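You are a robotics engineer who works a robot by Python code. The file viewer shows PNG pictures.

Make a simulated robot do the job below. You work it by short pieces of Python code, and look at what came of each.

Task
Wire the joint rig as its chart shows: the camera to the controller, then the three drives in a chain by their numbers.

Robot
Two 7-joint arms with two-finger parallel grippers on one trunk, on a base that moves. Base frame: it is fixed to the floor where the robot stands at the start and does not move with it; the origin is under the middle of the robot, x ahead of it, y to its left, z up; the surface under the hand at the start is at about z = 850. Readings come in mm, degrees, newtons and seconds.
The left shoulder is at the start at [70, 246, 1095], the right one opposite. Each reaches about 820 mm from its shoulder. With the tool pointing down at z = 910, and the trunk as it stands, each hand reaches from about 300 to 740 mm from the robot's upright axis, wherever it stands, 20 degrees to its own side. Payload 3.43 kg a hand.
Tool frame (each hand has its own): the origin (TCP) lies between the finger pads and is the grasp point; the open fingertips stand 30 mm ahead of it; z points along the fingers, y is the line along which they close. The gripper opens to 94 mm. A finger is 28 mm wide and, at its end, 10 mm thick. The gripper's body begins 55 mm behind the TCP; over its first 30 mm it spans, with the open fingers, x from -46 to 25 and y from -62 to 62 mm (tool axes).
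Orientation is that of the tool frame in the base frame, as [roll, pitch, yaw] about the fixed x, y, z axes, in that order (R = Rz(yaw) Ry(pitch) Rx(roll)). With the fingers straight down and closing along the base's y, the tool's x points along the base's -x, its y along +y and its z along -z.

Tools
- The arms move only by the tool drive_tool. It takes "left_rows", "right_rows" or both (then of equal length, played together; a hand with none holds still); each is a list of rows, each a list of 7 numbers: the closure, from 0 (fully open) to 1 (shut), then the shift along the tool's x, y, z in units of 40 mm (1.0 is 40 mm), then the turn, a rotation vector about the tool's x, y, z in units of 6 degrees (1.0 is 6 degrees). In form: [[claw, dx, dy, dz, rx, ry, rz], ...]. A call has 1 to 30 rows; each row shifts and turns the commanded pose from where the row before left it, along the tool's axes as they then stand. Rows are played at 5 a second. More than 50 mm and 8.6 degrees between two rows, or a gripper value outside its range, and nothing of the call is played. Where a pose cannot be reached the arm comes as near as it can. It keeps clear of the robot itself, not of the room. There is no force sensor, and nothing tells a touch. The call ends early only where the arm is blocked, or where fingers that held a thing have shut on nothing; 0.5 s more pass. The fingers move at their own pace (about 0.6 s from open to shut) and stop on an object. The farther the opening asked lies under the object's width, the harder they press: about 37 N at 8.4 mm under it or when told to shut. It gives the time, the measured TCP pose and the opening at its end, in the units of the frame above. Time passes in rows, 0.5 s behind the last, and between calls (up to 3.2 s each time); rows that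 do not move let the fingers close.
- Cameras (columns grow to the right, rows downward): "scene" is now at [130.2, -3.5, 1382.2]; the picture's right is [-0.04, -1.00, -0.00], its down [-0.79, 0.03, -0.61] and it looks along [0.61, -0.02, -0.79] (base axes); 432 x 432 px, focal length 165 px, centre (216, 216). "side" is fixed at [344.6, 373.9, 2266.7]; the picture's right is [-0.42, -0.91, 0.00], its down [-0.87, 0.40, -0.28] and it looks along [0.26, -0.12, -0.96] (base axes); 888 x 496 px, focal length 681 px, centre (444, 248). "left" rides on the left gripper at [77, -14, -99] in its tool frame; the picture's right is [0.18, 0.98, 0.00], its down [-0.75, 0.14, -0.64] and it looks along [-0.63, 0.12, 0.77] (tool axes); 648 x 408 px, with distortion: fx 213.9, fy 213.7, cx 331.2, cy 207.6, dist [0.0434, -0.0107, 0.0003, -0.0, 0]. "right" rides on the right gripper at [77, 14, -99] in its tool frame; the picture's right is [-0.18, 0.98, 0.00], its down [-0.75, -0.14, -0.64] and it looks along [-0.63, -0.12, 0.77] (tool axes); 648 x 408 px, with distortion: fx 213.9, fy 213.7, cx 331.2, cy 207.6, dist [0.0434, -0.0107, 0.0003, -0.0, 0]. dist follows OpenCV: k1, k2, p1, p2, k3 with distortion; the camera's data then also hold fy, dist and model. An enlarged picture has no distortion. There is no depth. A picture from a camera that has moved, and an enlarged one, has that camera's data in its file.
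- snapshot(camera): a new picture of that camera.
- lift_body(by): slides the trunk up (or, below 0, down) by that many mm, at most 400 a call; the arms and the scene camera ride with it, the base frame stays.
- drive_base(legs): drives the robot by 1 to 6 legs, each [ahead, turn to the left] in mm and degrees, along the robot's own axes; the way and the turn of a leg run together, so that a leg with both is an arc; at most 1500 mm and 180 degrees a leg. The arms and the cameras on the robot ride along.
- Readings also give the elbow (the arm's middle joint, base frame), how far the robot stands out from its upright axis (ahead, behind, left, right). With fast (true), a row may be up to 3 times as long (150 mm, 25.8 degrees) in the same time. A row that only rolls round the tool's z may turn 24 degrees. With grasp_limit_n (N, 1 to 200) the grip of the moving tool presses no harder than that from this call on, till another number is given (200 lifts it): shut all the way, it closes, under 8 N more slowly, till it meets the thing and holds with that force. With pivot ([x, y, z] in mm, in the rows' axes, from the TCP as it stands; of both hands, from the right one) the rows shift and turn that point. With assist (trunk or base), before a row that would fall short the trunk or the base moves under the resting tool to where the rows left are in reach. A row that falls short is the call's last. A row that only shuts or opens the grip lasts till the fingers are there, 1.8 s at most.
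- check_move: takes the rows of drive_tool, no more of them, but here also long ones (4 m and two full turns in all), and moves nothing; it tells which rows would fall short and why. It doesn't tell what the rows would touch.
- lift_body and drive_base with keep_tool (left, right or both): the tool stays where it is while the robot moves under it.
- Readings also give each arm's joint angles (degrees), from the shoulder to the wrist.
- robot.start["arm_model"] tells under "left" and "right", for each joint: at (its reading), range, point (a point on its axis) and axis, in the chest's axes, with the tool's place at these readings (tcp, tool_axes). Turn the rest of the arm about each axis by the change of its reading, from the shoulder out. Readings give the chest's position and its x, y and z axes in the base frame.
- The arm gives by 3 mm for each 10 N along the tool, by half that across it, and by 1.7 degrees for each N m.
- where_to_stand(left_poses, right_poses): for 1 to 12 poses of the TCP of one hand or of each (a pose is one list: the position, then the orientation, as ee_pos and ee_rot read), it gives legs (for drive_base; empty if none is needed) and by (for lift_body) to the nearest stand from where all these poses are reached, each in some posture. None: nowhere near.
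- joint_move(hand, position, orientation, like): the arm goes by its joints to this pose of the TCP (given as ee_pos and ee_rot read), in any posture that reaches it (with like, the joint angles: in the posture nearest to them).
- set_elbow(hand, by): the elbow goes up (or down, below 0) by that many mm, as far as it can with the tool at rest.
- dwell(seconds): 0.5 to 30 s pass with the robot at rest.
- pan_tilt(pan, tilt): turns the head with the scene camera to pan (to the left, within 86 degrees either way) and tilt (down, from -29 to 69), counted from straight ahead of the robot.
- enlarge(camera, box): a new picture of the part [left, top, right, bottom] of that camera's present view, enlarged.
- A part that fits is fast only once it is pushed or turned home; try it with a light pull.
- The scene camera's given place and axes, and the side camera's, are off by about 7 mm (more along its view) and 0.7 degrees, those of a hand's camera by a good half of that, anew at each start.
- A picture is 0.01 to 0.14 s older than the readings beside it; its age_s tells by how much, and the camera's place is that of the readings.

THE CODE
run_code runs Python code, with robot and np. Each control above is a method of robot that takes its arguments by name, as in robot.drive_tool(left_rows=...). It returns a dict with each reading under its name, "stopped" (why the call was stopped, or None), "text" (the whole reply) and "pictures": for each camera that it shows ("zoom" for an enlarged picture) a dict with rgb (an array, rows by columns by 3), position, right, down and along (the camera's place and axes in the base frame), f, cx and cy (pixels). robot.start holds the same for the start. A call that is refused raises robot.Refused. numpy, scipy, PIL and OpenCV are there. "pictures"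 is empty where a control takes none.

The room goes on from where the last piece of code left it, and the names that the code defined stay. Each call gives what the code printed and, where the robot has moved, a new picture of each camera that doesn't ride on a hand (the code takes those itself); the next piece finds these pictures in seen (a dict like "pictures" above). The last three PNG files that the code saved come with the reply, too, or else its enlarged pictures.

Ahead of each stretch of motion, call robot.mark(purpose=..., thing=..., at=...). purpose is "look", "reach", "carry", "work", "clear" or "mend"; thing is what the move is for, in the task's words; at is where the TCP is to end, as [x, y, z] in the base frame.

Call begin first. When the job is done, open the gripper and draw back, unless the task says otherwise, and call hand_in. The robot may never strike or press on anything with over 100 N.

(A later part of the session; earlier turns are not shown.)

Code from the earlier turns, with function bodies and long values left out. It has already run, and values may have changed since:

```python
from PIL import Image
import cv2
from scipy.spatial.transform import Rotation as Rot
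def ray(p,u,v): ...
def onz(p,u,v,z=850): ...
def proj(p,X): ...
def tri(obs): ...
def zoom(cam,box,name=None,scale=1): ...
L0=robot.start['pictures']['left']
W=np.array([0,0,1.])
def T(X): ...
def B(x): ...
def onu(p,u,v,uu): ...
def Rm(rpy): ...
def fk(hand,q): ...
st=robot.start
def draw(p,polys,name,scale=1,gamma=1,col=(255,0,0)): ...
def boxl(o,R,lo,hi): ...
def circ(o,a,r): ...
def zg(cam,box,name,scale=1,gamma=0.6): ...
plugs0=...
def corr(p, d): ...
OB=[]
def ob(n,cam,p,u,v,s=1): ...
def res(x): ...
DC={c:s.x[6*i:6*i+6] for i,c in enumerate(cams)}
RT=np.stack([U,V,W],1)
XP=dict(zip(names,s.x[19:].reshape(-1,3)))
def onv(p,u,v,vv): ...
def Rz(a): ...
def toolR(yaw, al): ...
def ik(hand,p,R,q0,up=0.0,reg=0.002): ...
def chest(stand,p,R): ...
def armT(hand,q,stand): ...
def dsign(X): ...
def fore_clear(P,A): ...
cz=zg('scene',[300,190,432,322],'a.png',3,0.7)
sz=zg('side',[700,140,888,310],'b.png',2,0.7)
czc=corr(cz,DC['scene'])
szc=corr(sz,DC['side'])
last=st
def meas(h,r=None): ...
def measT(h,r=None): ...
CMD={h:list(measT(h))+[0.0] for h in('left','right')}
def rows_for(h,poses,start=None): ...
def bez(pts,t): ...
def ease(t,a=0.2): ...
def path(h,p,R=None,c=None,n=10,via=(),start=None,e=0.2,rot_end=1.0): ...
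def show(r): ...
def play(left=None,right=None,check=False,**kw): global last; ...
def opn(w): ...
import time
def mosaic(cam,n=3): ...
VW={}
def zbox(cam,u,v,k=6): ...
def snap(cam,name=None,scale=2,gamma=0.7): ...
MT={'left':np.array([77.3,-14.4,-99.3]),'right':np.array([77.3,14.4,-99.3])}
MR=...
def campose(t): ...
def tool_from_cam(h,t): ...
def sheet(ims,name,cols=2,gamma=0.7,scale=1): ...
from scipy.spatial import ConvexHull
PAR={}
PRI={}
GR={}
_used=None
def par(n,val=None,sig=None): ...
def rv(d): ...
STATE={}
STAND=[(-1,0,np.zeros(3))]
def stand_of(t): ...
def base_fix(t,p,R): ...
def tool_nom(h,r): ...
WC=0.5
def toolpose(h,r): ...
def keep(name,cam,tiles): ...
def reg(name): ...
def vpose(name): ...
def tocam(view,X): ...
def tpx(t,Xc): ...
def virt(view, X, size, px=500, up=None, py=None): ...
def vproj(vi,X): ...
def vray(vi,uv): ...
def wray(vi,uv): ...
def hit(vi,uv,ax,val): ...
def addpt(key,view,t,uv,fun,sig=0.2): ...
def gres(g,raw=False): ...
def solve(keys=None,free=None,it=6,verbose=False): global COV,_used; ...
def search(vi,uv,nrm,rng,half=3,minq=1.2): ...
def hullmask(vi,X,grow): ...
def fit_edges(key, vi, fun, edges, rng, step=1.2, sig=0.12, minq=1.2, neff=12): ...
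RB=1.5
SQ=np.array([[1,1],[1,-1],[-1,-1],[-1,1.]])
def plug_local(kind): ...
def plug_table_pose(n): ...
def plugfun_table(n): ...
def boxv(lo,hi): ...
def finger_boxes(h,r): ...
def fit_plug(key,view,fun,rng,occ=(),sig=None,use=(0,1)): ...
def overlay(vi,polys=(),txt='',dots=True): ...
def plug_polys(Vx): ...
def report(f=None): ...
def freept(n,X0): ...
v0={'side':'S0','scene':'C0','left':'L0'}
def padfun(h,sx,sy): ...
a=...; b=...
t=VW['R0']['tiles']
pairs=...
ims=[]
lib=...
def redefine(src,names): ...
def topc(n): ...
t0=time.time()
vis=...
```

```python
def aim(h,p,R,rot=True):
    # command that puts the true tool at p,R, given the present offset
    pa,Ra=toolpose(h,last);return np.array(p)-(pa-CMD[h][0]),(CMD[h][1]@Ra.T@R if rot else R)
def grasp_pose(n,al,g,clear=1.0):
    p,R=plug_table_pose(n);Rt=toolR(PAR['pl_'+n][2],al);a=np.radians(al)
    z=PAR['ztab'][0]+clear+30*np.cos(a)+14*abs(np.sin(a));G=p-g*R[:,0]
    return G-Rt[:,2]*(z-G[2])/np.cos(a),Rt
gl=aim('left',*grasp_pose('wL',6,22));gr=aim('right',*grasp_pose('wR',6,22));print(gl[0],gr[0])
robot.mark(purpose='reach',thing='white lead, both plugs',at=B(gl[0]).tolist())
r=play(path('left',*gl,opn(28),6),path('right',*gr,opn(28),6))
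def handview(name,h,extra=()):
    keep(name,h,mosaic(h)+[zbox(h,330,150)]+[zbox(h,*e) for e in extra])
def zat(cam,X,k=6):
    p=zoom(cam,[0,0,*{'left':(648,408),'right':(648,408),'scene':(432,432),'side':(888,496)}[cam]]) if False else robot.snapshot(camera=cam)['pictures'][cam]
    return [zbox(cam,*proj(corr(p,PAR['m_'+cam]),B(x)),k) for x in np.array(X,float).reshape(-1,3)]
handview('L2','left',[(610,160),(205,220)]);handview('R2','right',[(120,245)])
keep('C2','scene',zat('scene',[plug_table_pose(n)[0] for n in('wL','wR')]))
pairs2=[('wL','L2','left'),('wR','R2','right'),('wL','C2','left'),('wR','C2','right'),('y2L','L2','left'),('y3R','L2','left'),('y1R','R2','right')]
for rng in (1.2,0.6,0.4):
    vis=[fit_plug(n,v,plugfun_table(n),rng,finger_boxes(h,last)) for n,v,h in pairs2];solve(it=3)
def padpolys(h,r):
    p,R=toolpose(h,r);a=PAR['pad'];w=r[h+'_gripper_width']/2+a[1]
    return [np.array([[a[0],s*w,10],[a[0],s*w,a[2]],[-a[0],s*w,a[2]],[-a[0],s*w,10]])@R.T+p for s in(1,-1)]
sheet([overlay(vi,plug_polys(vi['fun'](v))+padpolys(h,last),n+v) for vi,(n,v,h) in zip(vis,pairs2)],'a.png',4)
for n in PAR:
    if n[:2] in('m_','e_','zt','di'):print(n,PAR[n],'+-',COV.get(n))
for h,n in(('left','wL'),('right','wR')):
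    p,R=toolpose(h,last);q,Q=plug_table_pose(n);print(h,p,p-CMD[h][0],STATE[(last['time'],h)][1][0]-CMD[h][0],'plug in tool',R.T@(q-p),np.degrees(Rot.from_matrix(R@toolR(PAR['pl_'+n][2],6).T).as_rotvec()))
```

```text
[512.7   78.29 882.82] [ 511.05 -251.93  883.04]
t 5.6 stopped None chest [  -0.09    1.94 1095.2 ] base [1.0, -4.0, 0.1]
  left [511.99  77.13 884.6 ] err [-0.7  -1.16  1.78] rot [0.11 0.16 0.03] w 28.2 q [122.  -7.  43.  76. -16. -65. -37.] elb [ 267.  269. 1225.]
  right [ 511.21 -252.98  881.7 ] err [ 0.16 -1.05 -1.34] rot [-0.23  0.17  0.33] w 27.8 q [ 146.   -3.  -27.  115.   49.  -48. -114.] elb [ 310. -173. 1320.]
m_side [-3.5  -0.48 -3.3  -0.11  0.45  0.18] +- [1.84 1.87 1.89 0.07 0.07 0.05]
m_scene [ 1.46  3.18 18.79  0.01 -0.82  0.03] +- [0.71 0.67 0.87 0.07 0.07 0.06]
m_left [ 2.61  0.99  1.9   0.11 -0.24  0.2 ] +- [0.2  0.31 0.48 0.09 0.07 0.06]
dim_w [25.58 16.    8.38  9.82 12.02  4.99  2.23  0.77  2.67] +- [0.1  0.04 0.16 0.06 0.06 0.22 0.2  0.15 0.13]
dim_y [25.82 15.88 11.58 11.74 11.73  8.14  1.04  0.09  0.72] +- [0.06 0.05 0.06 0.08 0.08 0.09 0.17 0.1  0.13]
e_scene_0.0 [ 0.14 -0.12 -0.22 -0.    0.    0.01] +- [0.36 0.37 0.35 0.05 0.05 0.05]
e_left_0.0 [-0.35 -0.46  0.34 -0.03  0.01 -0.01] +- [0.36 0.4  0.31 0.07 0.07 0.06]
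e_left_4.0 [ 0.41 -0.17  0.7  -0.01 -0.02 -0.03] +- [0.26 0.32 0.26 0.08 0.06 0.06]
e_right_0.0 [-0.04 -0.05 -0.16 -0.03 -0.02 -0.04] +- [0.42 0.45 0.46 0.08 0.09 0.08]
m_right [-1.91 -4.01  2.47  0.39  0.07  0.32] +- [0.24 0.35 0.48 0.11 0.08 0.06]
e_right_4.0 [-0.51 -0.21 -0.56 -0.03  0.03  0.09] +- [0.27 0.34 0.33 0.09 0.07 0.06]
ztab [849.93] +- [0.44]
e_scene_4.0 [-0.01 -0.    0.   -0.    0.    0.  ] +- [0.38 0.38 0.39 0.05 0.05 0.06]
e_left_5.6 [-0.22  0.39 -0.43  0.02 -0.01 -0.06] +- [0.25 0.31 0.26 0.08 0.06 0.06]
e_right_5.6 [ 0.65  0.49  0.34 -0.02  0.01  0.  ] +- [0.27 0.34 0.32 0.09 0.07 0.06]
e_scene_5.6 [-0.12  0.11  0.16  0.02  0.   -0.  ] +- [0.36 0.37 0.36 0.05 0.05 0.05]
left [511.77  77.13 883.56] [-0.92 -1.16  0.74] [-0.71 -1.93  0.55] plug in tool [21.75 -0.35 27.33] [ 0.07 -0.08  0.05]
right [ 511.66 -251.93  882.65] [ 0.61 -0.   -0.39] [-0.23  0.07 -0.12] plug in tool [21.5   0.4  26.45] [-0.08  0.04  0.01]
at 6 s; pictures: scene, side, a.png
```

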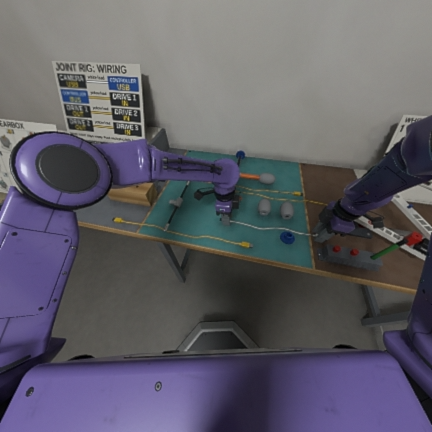

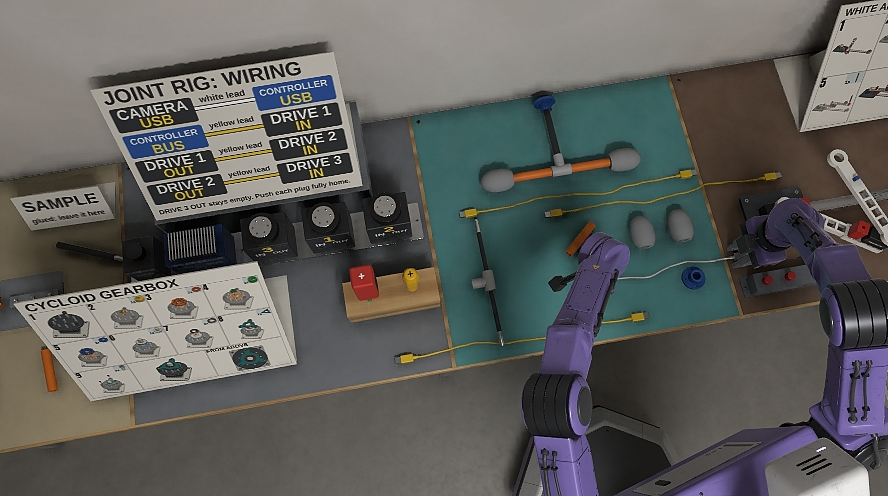

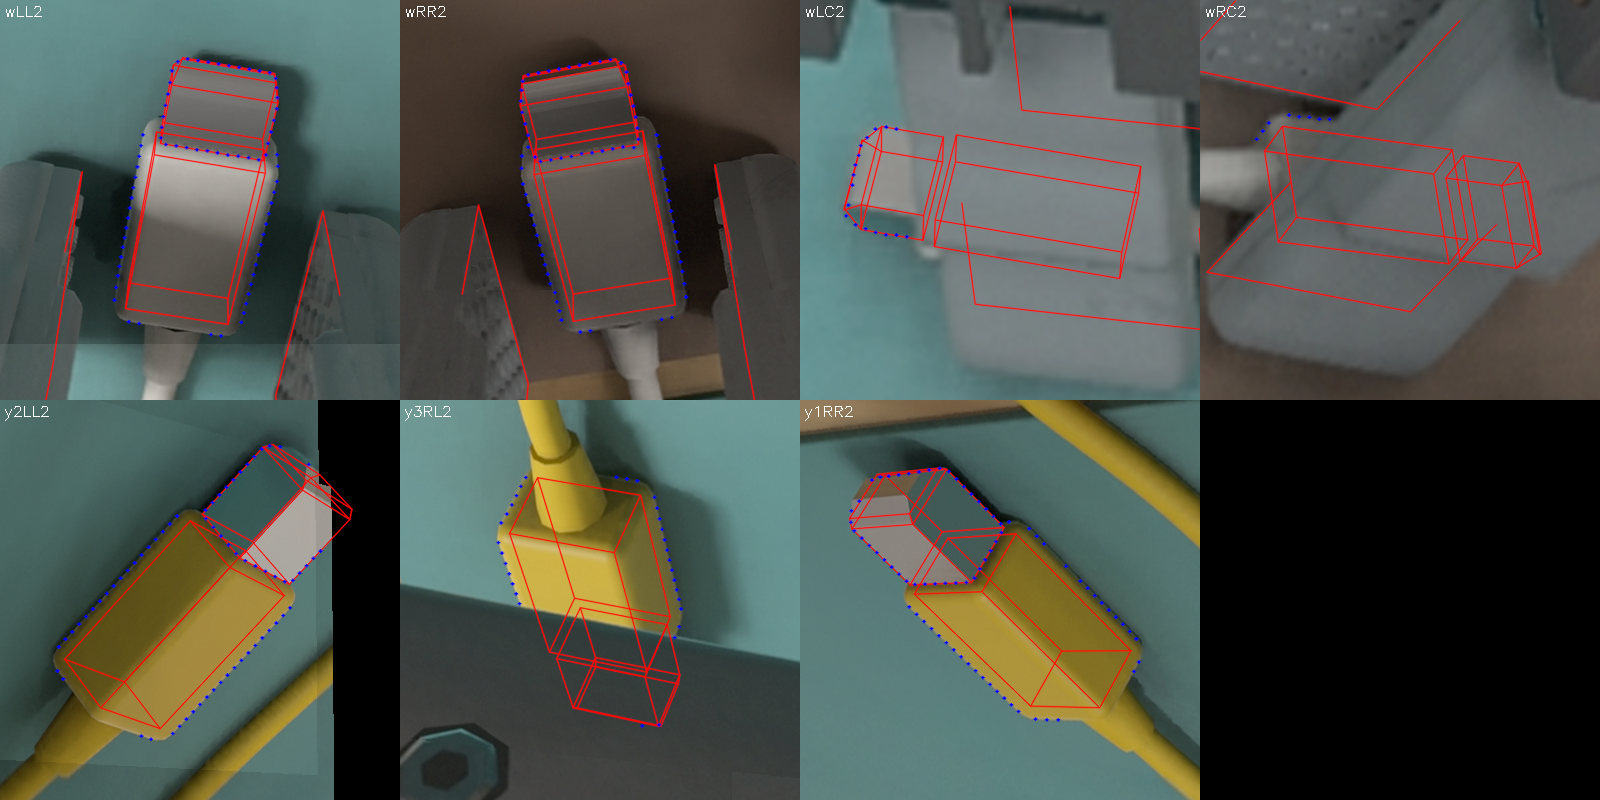

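```python
r=play(path('left',CMD['left'][0]+[0,0,-1.0],None,opn(22),1)+[(CMD['left'][0]+[0,0,-1.0],CMD['left'][1],1.0)],path('right',CMD['right'][0]+[0,0,-0.2],None,opn(22),1)+[(CMD['right'][0]+[0,0,-0.2],CMD['right'][1],1.0)])
keep('L3','left',[zbox('left',330,150)]);keep('R3','right',[zbox('right',330,150)])
def inhand_pose(n):
    d=par('ih_'+n);return d[:3],toolR(0,0).T@rv([0,0,d[5]])@rv([0,-d[4],0])@rv([d[3],0,0])
def plugfun_hand(n,h):
    def f(view):
        p,R=toolpose(h,VW[view]['r']);q,Q=inhand_pose(n);return (plug_local(n[0])@Q.T+q)@R.T+p
    return f
def init_inhand(n,h,r,al,src=None):
    p,R=toolpose(h,r);q,Q=plug_table_pose(src or n);x=R.T@(q-p);PAR.pop('ih_'+n,None)
    par('ih_'+n,[x[0],0,x[2],0,al,0],[1,.5,.7,1,2,1])
vis=[]
for h,n,v in(('left','wL','L3'),('right','wR','R3')):
    init_inhand(n,h,last,6);print(PAR['ih_'+n])
    for rng in(1.2,.6,.4):
        vi=fit_plug(n,v,plugfun_hand(n,h),rng,finger_boxes(h,last));solve(lambda k:k==(n,v),lambda p:p=='ih_'+n)
    vis.append(overlay(vi,plug_polys(vi['fun'](v))+padpolys(h,last),n+v));vis.append(vi['rgb']);print(n,PAR['ih_'+n],COV['ih_'+n])
sheet(vis,'a.png',2,scale=1.5)
```

```text
t 6.2 stopped None chest [  -0.43    2.06 1095.2 ] base [1.0, -4.0, 0.1]
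  left [512.19  77.18 884.6 ] err [-0.51 -1.11  2.78] rot [0.11 0.06 0.04] w 14.5 q [122.  -7.  43.  76. -16. -65. -37.] elb [ 267.  269. 1225.]
  right [ 509.53 -252.48  881.2 ] err [-1.52 -0.56 -1.64] rot [-0.23  0.17  0.33] w 14.6 q [ 146.   -3.  -27.  115.   49.  -48. -114.] elb [ 310. -173. 1320.]
[22.18  0.   27.72  0.    6.    0.  ]
wL [21.5  -0.19 27.42  0.36  5.61 -0.11] [0.18 0.05 0.41 0.66 0.51 0.33]
[21.4   0.   26.14  0.    6.    0.  ]
wR [21.48 -0.16 27.23 -0.33 15.23 -0.11] [0.21 0.05 0.41 0.62 0.93 0.36]
at 6 s; pictures: scene, side, a.png
```

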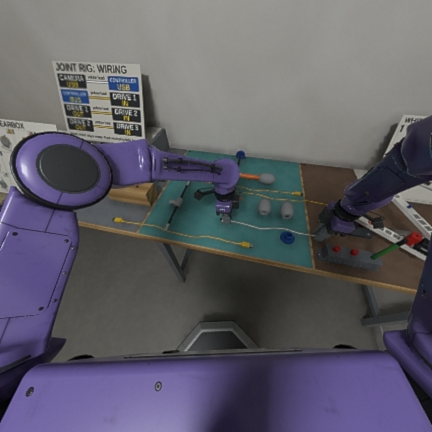

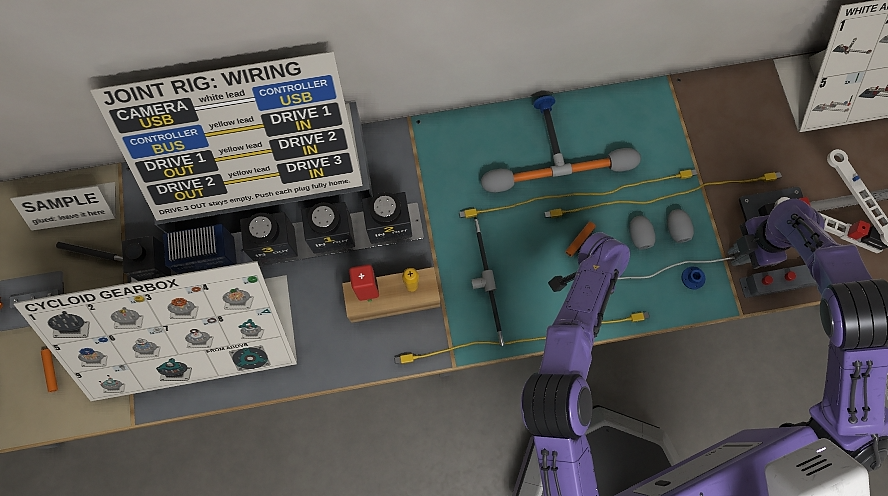

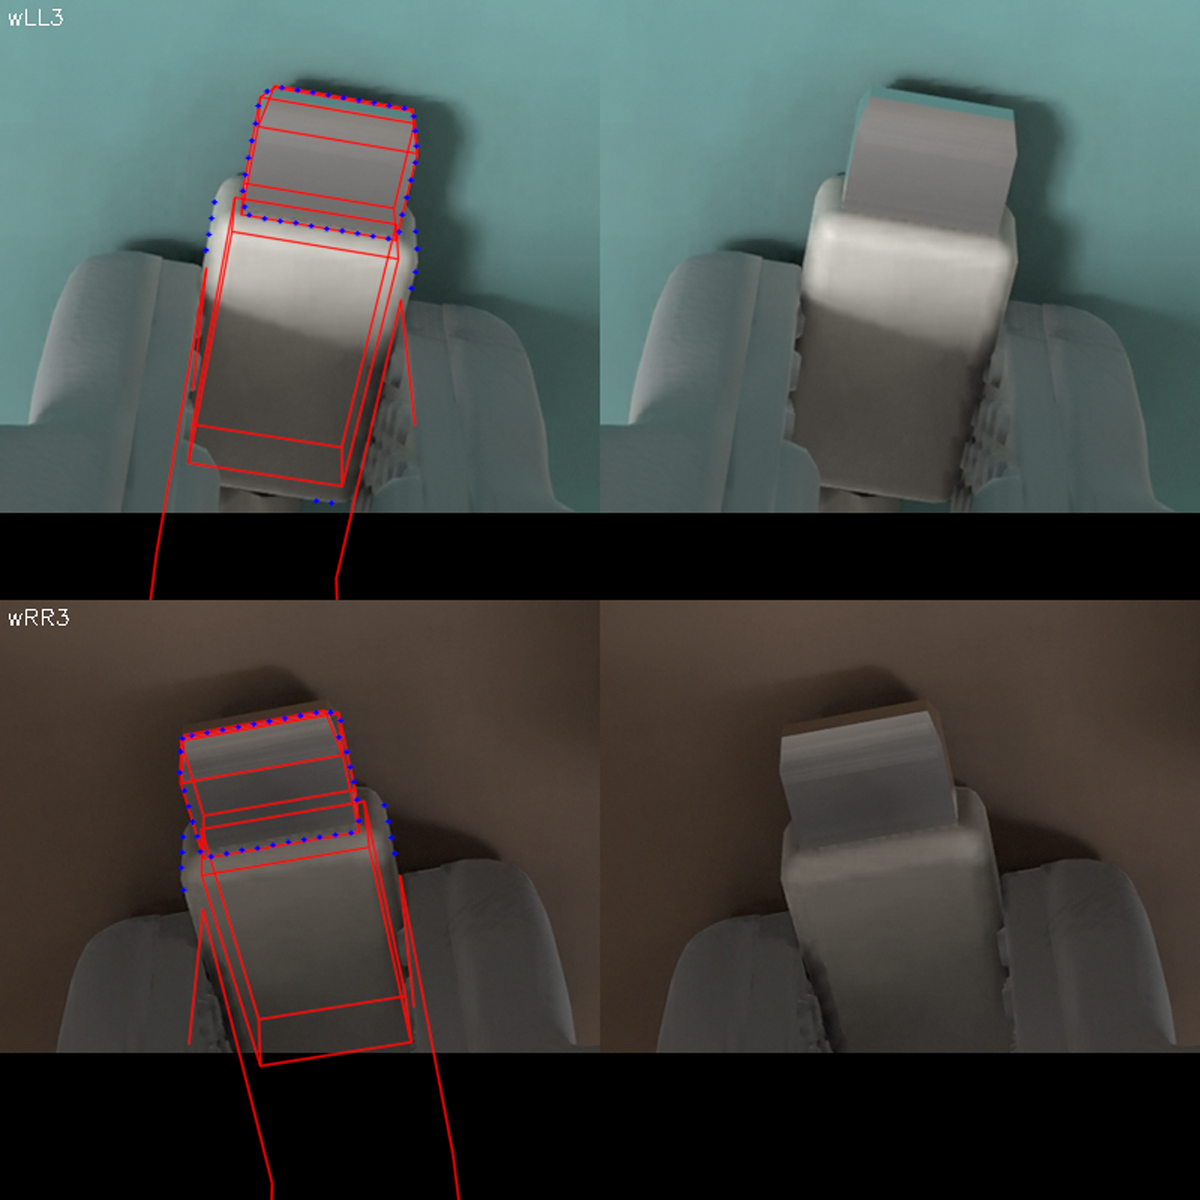

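```python
VW['L3']['tiles'].append(zbox('left',328,168));VW['R3']['tiles'].append(zbox('right',332,175))
lib=lib.replace("""        E+=[(a,b,rad,c,mask) for a,b in zip(hv,np.roll(hv,-1))]
""","""        E+=[(a,b,rad,c,mask) for a,b in zip(hv,np.roll(hv,-1)) if max(a,b)<16]
    if front and 1 in use and (o-Vx[8])@(Vx[8]-Vx[9])>0: E+=[(16,19,0,None,mo) if key[0]=='w' else (12,15,0,None,mo)]
    if front and rear: E+=[(0,3,RB,uv[:8].mean(0),mo)]
""").replace("sig=None,use=(0,1)):","sig=None,use=(0,1),rear=False):")
redefine(lib,['fit_plug'])
for k,m in(('w',[26,16,8.5,10,12,4.5,2.5,.7,1.2]),('y',[26,16,11.6,13,12,8,2.5,.3,1.2])):
    PAR['dim_'+k][:]=m;PRI['dim_'+k]=(np.array(m,float),np.array([1,1,1,1 if k=='w' else .2,1,1,.1 if k=='w' else 1,.1,.1]))
for k in [('wL','L3'),('wR','R3'),('y3R','L2'),('wL','C2'),('wR','C2')]: GR.pop(k,None)
pairs2=[p for p in pairs2 if (p[0],p[1]) in GR]
for rng in(.6,.4):
    vis=[fit_plug(n,v,plugfun_table(n),rng) for n,v in pairs]+[fit_plug(n,v,plugfun_table(n),rng,finger_boxes(h,VW[v]['r']),rear=n[0]=='w') for n,v,h in pairs2];solve(it=3)
for n in PAR:
    if n[:2] in('m_','zt','di'):print(n,PAR[n],'+-',COV.get(n))
ims=[]
for h,n,v,v2 in(('left','wL','L3','L2'),('right','wR','R3','R2')):
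    init_inhand(n,h,VW[v2]['r'],6);print(PAR['ih_'+n])
    for rng in(.6,.4):
        vi=fit_plug(n,v,plugfun_hand(n,h),rng,finger_boxes(h,last),rear=True);solve(lambda k:k==(n,v),lambda p:p=='ih_'+n)
    ims.append(overlay(vi,plug_polys(vi['fun'](v)),n+v));print(n,PAR['ih_'+n],COV['ih_'+n])
ims+=[overlay(vi,plug_polys(vi['fun'](vi['view']))) for vi in (vis[9],vis[15])]
sheet(ims,'a.png',2,scale=1.3)
for nm,p,pts in(('L',a,[(0,265),(255,150),(290,10),(345,185)]),('R',b,[(1296,70),(1150,50),(1296,375),(1030,220),(1296,200),(1050,95)])):
    for uv in pts:
        o,d=ray(p,uv[0]/2,uv[1]/2);print(nm,uv,o[:2],'at x=0',o+d*(0-o[0])/d[0],'x=100',o+d*(100-o[0])/d[0])
```

```text
m_side [-3.28 -0.82 -3.02 -0.12  0.44  0.19] +- [1.9  1.91 1.92 0.07 0.08 0.05]
m_scene [ 1.92  3.29 19.17  0.02 -0.84  0.02] +- [0.74 0.7  0.91 0.07 0.07 0.07]
m_left [ 2.58  0.95  1.91  0.09 -0.23  0.2 ] +- [0.21 0.31 0.48 0.09 0.07 0.06]
dim_w [25.59 16.01  8.3  10.1  12.04  4.81  2.5   0.7   1.21] +- [0.1  0.04 0.16 0.07 0.06 0.27 0.1  0.1  0.1 ]
dim_y [25.81 15.91 11.52 13.02 11.76  8.1   1.98  0.3   1.2 ] +- [0.06 0.05 0.06 0.2  0.07 0.08 0.2  0.1  0.1 ]
m_right [-2.03 -4.02  2.37  0.38  0.11  0.33] +- [0.24 0.34 0.49 0.11 0.08 0.06]
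ztab [850.02] +- [0.45]
[21.81  0.   27.15  0.    6.    0.  ]
wL [21.91 -0.25 26.92 -0.03  5.19 -0.15] [0.21 0.05 0.47 0.68 0.43 0.37]
[21.35  0.   26.54  0.    6.    0.  ]
wR [21.33 -0.14 26.66 -0.2   6.49  0.17] [0.23 0.06 0.46 0.68 0.37 0.4 ]
Traceback (most recent call last):
  File "code23", line 27, in <module>
    o,d=ray(p,uv[0]/2,uv[1]/2);print(nm,uv,o[:2],'at x=0',o+d*(0-o[0])/d[0],'x=100',o+d*(100-o[0])/d[0])
        ~~~^^^^^^^^^^^^^^^^^^^
  File "code3", line 10, in ray
    x=(u-p['cx'])/p['f']; y=(v-p['cy'])/p['f']
         ~^^^^^^
TypeError: tuple indices must be integers or slices, not str
at 6 s; pictures: a.png
```

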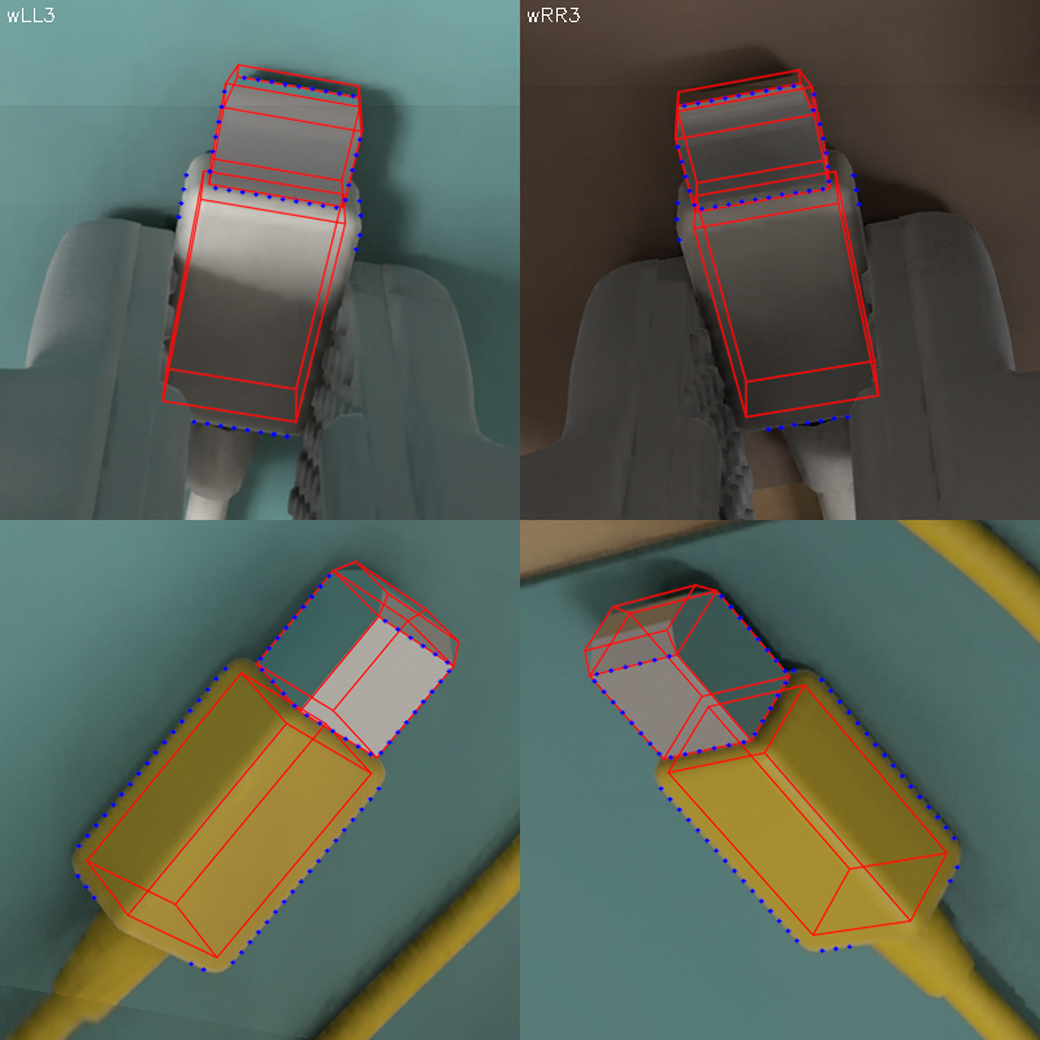

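```python
for nm,vw,pts in(('L','L1',[(0,265),(255,150),(290,10),(345,185)]),('R','R1',[(1296,70),(1150,50),(1296,375),(1030,220),(1296,200),(1050,95)])):
    t=VW[vw]['tiles'][0];p_=dict(L0);p_.update({k:t[k] for k in('position','right','down','along')})
    for uv in pts:
        o,d=ray(p_,uv[0]/2,uv[1]/2);print(nm,uv,o[:2],'at x=0',(o+d*(0-o[0])/d[0]).round(),'x=100',(o+d*(100-o[0])/d[0]).round())
for h,n,v2 in(('left','wL','L2'),('right','wR','R2')):
    y=PAR['ih_'+n][1];init_inhand(n,h,VW[v2]['r'],6);PAR['ih_'+n][1]=y
sheet([virt('R2',T([0,0,700]),1100,700,W)['rgb'],virt('L2',T([0,0,600]),1100,700,W)['rgb']],'a.png',2,0.5)
```

```text
L (0, 265) [520.8  34. ] at x=0 [  0. -93. 720.] x=100 [100. -68. 779.]
L (255, 150) [520.8  34. ] at x=0 [  0. -91. 431.] x=100 [100. -67. 545.]
L (290, 10) [520.8  34. ] at x=0 [  0.  23. 234.] x=100 [100.  25. 386.]
L (345, 185) [520.8  34. ] at x=0 [   0. -166.  314.] x=100 [ 100. -128.  451.]
R (1296, 70) [ 399.3 -448.1] at x=0 [   0. -202.  633.] x=100 [ 100. -263.  732.]
R (1150, 50) [ 399.3 -448.1] at x=0 [   0. -197.  499.] x=100 [ 100. -260.  631.]
R (1296, 375) [ 399.3 -448.1] at x=0 [  0.  18. 741.] x=100 [100. -99. 813.]
R (1030, 220) [ 399.3 -448.1] at x=0 [  0.  33. 367.] x=100 [100. -88. 532.]
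R (1296, 200) [ 399.3 -448.1] at x=0 [   0. -118.  674.] x=100 [ 100. -200.  763.]
R (1050, 95) [ 399.3 -448.1] at x=0 [   0. -135.  368.] x=100 [ 100. -213.  533.]
at 6 s; pictures: a.png
```

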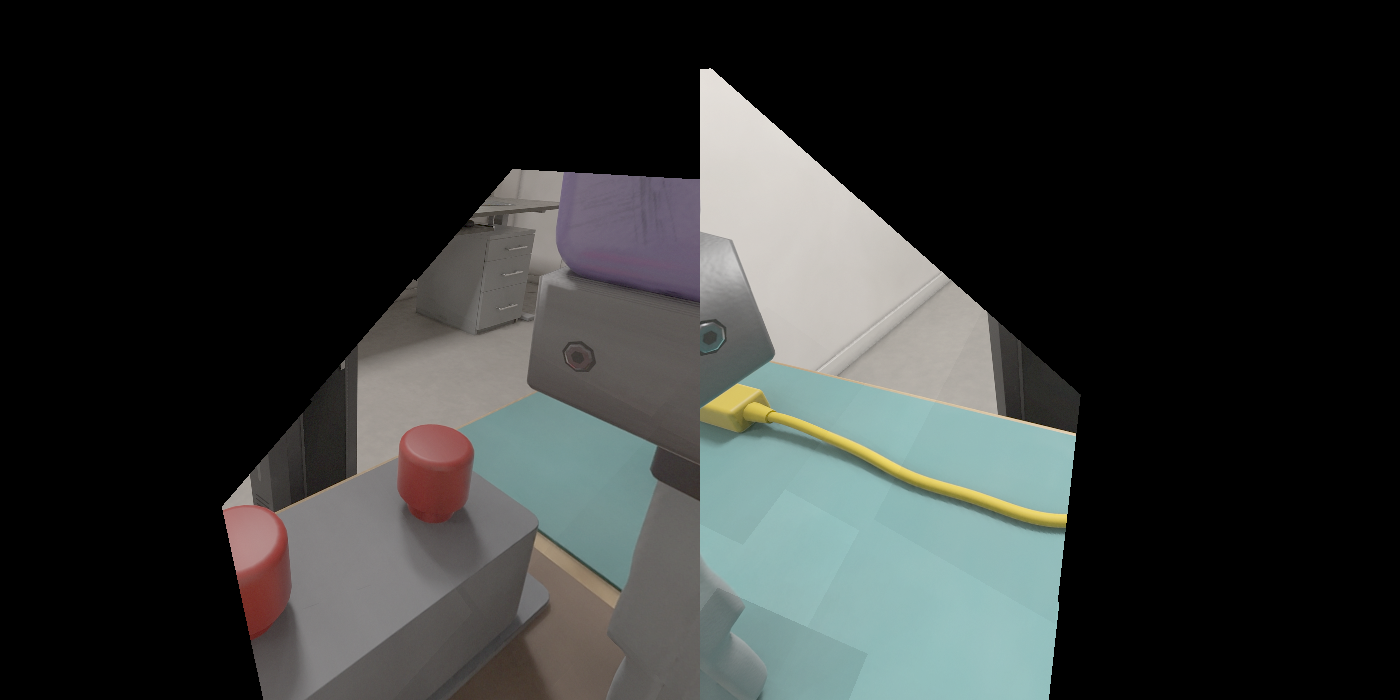

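```python
def chestT(r=None):
    r=r or last;R=np.array(r['chest axes'],float).T;u_,_,vt=np.linalg.svd(R);return T(r['chest position']),RT.T@u_@vt
def ride(fn,**kw):
    global last
    p0,R0=chestT();r=fn(**kw);last=r;p1,R1=chestT()
    Q=Rz(np.degrees(np.arctan2(R1[1,0],R1[0,0])-np.arctan2(R0[1,0],R0[0,0])))
    for h in CMD: CMD[h][0]=p1+Q@(CMD[h][0]-p0);CMD[h][1]=Q@CMD[h][1]
    show(r);print('heading',np.degrees(np.arctan2(R1[1,0],R1[0,0])),r['trunk travel left (down, up)'])
    if r['stopped']:print(r['text'])
    return r
robot.mark(purpose='carry',thing='white lead',at=B([660,981,925]).tolist())
r=ride(robot.lift_body,by=155)
PL=path('left',T([470,125,1275]),toolR(14.5,6),None,16,via=[CMD['left'][0]+[0,0,80]])
PR=path('right',T([470,-115,1275]),toolR(14.5,6),None,16,via=[CMD['right'][0]+[0,15,80]])
print([round(np.linalg.norm(a[0]-b[0])) for a,b in zip(PL,PR)])
r=play(PL,PR,check=True)
```

```text
t 8.8 stopped None chest [   0.27    0.17 1248.9 ] base [1.0, -4.0, 0.1]
  left [ 512.34   76.19 1036.3 ] err [-1.05 -0.22  0.78] rot [0.11 0.16 0.03] w 14.5 q [121.  -6.  44.  76. -17. -65. -36.] elb [ 268.  271. 1378.]
  right [ 512.25 -252.61 1036.8 ] err [0.5  1.21 0.26] rot [-0.23  0.17  0.33] w 14.6 q [ 146.   -3.  -27.  115.   49.  -48. -114.] elb [ 311. -173. 1472.]
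heading 14.497786556261435 [-830.0, 10.0]
[329, 326, 320, 312, 304, 297, 289, 282, 275, 268, 261, 254, 248, 244, 241, 240]
left_rows 16 max mm 24.161362475948543 max deg 5.897849599375099
right_rows 16 max mm 28.112190030298024 max deg 8.165746007330222
every row is in reach
at 9 s; pictures: scene, side
```

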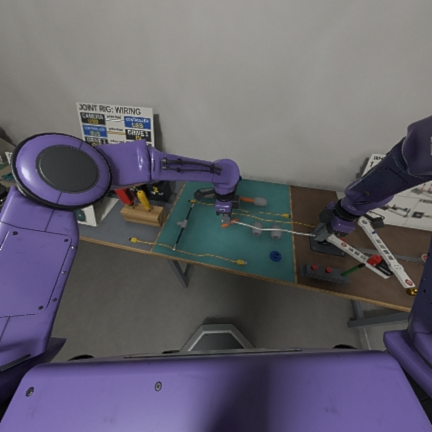

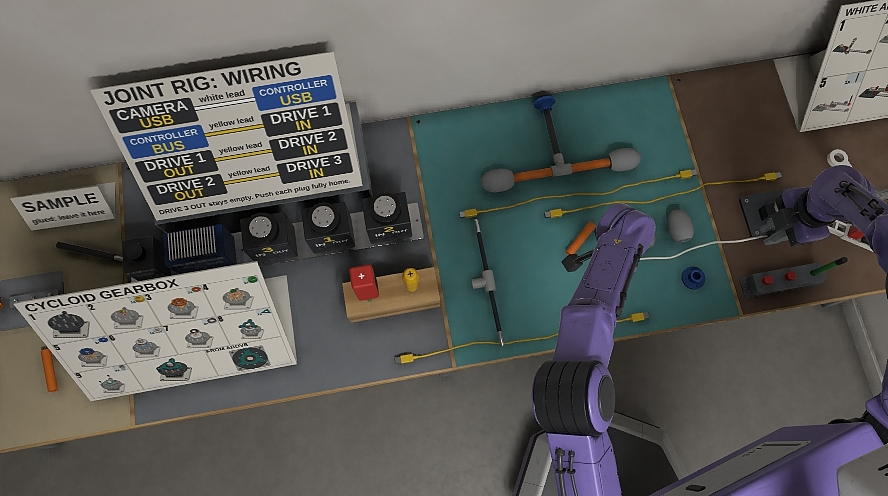

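```python
r=play(PL,PR)
keep('L4','left',[zbox('left',330,150),zbox('left',328,168)]);keep('R4','right',[zbox('right',330,150),zbox('right',332,175)])
def plugT(n,h,r=None):
    p,R=toolpose(h,r or last);q,Q=inhand_pose(n);return p+R@q,R@Q
keep('C4','scene',zat('scene',[plugT('wL','left')[0]+[0,0,20],plugT('wR','right')[0]+[0,0,20]]))
ims=[]
for h,n,v in(('left','wL','L4'),('right','wR','R4'),('left','wL','C4'),('right','wR','C4')):
    vi=virt(v,plugT(n,h)[0]-[10,0,0],50 if v[0]!='C' else 90,500);ims.append(overlay(vi,plug_polys(plugfun_hand(n,h)(v))+padpolys(h,last)))
sheet(ims,'a.png')
```

```text
t 12.5 stopped None chest [   0.02    0.32 1249.3 ] base [1.0, -4.0, 0.1]
  left [ 421.95  238.84 1276.8 ] err [-1.8   0.16  1.8 ] rot [-0.17  0.27 -0.09] w 14.5 q [ 139.   30.   62.   89.   -5. -117.  -91.] elb [ 156.  418. 1439.]
  right [ 482.11    5.78 1274.6 ] err [-1.72 -0.55 -0.4 ] rot [-0.19 -0.05 -0.18] w 14.6 q [ 165.   -6.   16.   89.   33.  -97. -134.] elb [ 218. -158. 1518.]
at 13 s; pictures: scene, side, a.png
```

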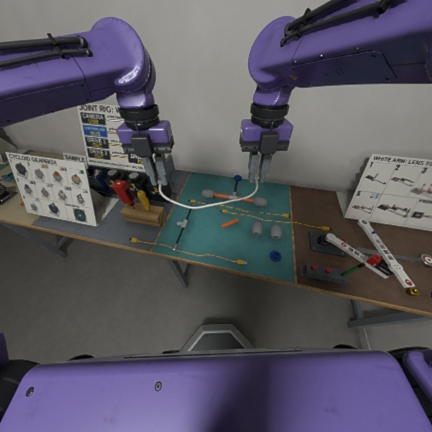

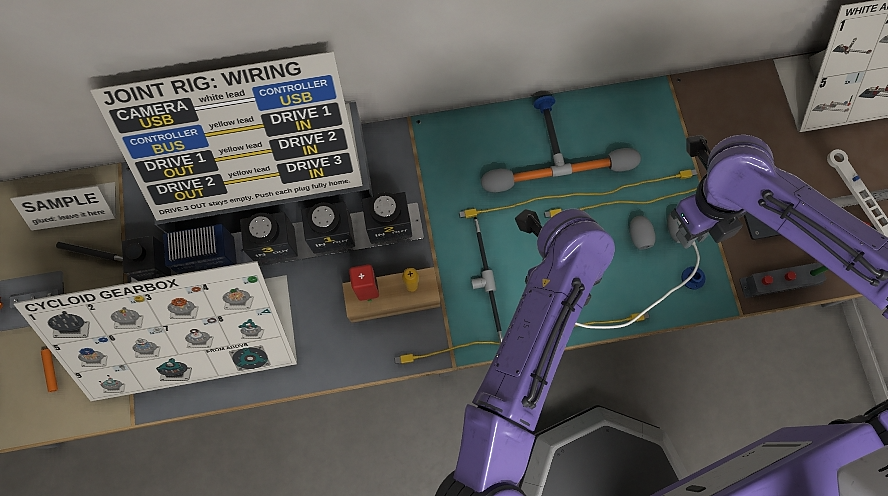

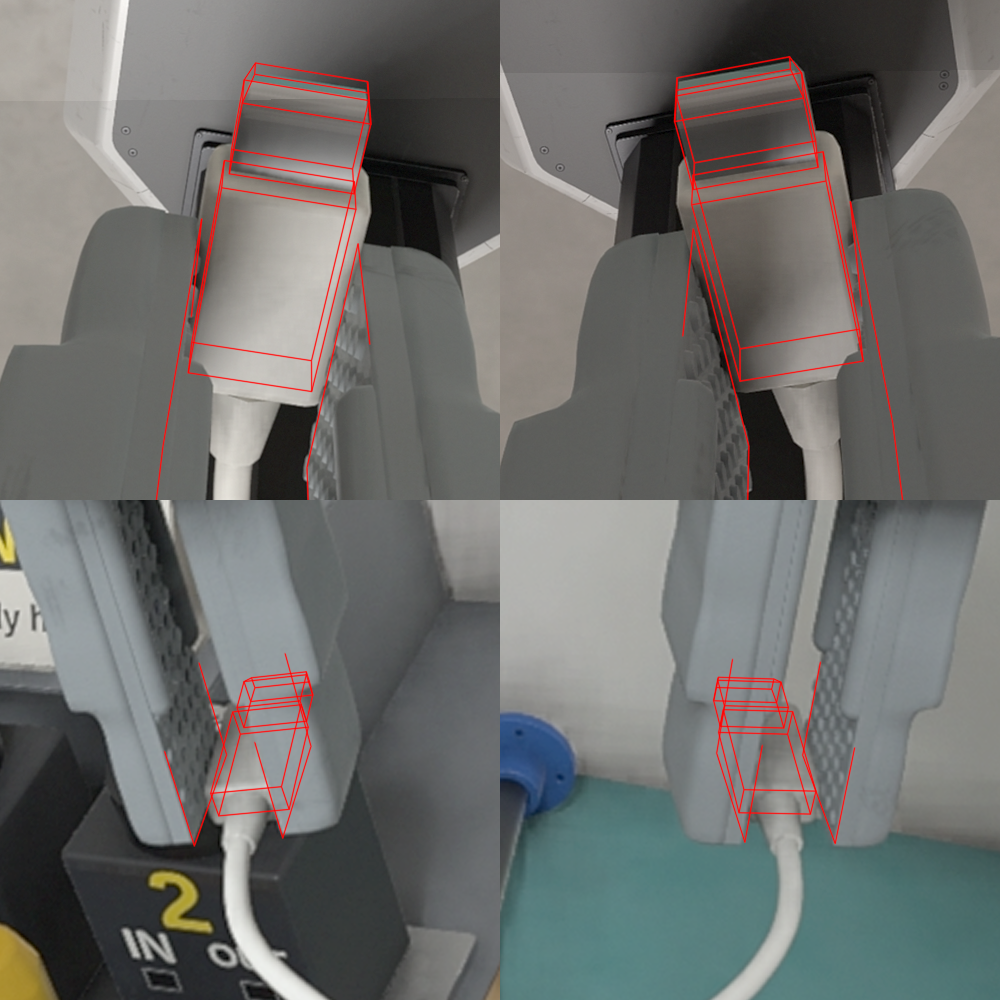

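```python
VW['C4']['tiles']+=[zbox('scene',88,182),zbox('scene',140,190),zbox('scene',88,184,12),zbox('scene',150,196,12)]
keep('S4','side',[zbox('side',165,255),zbox('side',290,235),zbox('side',365,222),zbox('side',145,262,12),zbox('side',200,258,12)])
draw(VW['C4']['tiles'][2],[],'a.png',3,0.45)
draw(VW['S4']['tiles'][0],[],'b.png',2,0.45)
def stretch(im,lo=1,hi=99):
    a,b=np.percentile(im,[lo,hi]);return np.clip((im.astype(float)-a)/(b-a)*255,0,255).astype(np.uint8)
sheet([stretch(VW['S4']['tiles'][3]['rgb'],1,65),stretch(VW['S4']['tiles'][4]['rgb'],1,60)],'c.png',1,0.8,1.3)
```

```text
at 13 s; pictures: a.png, b.png, c.png
```

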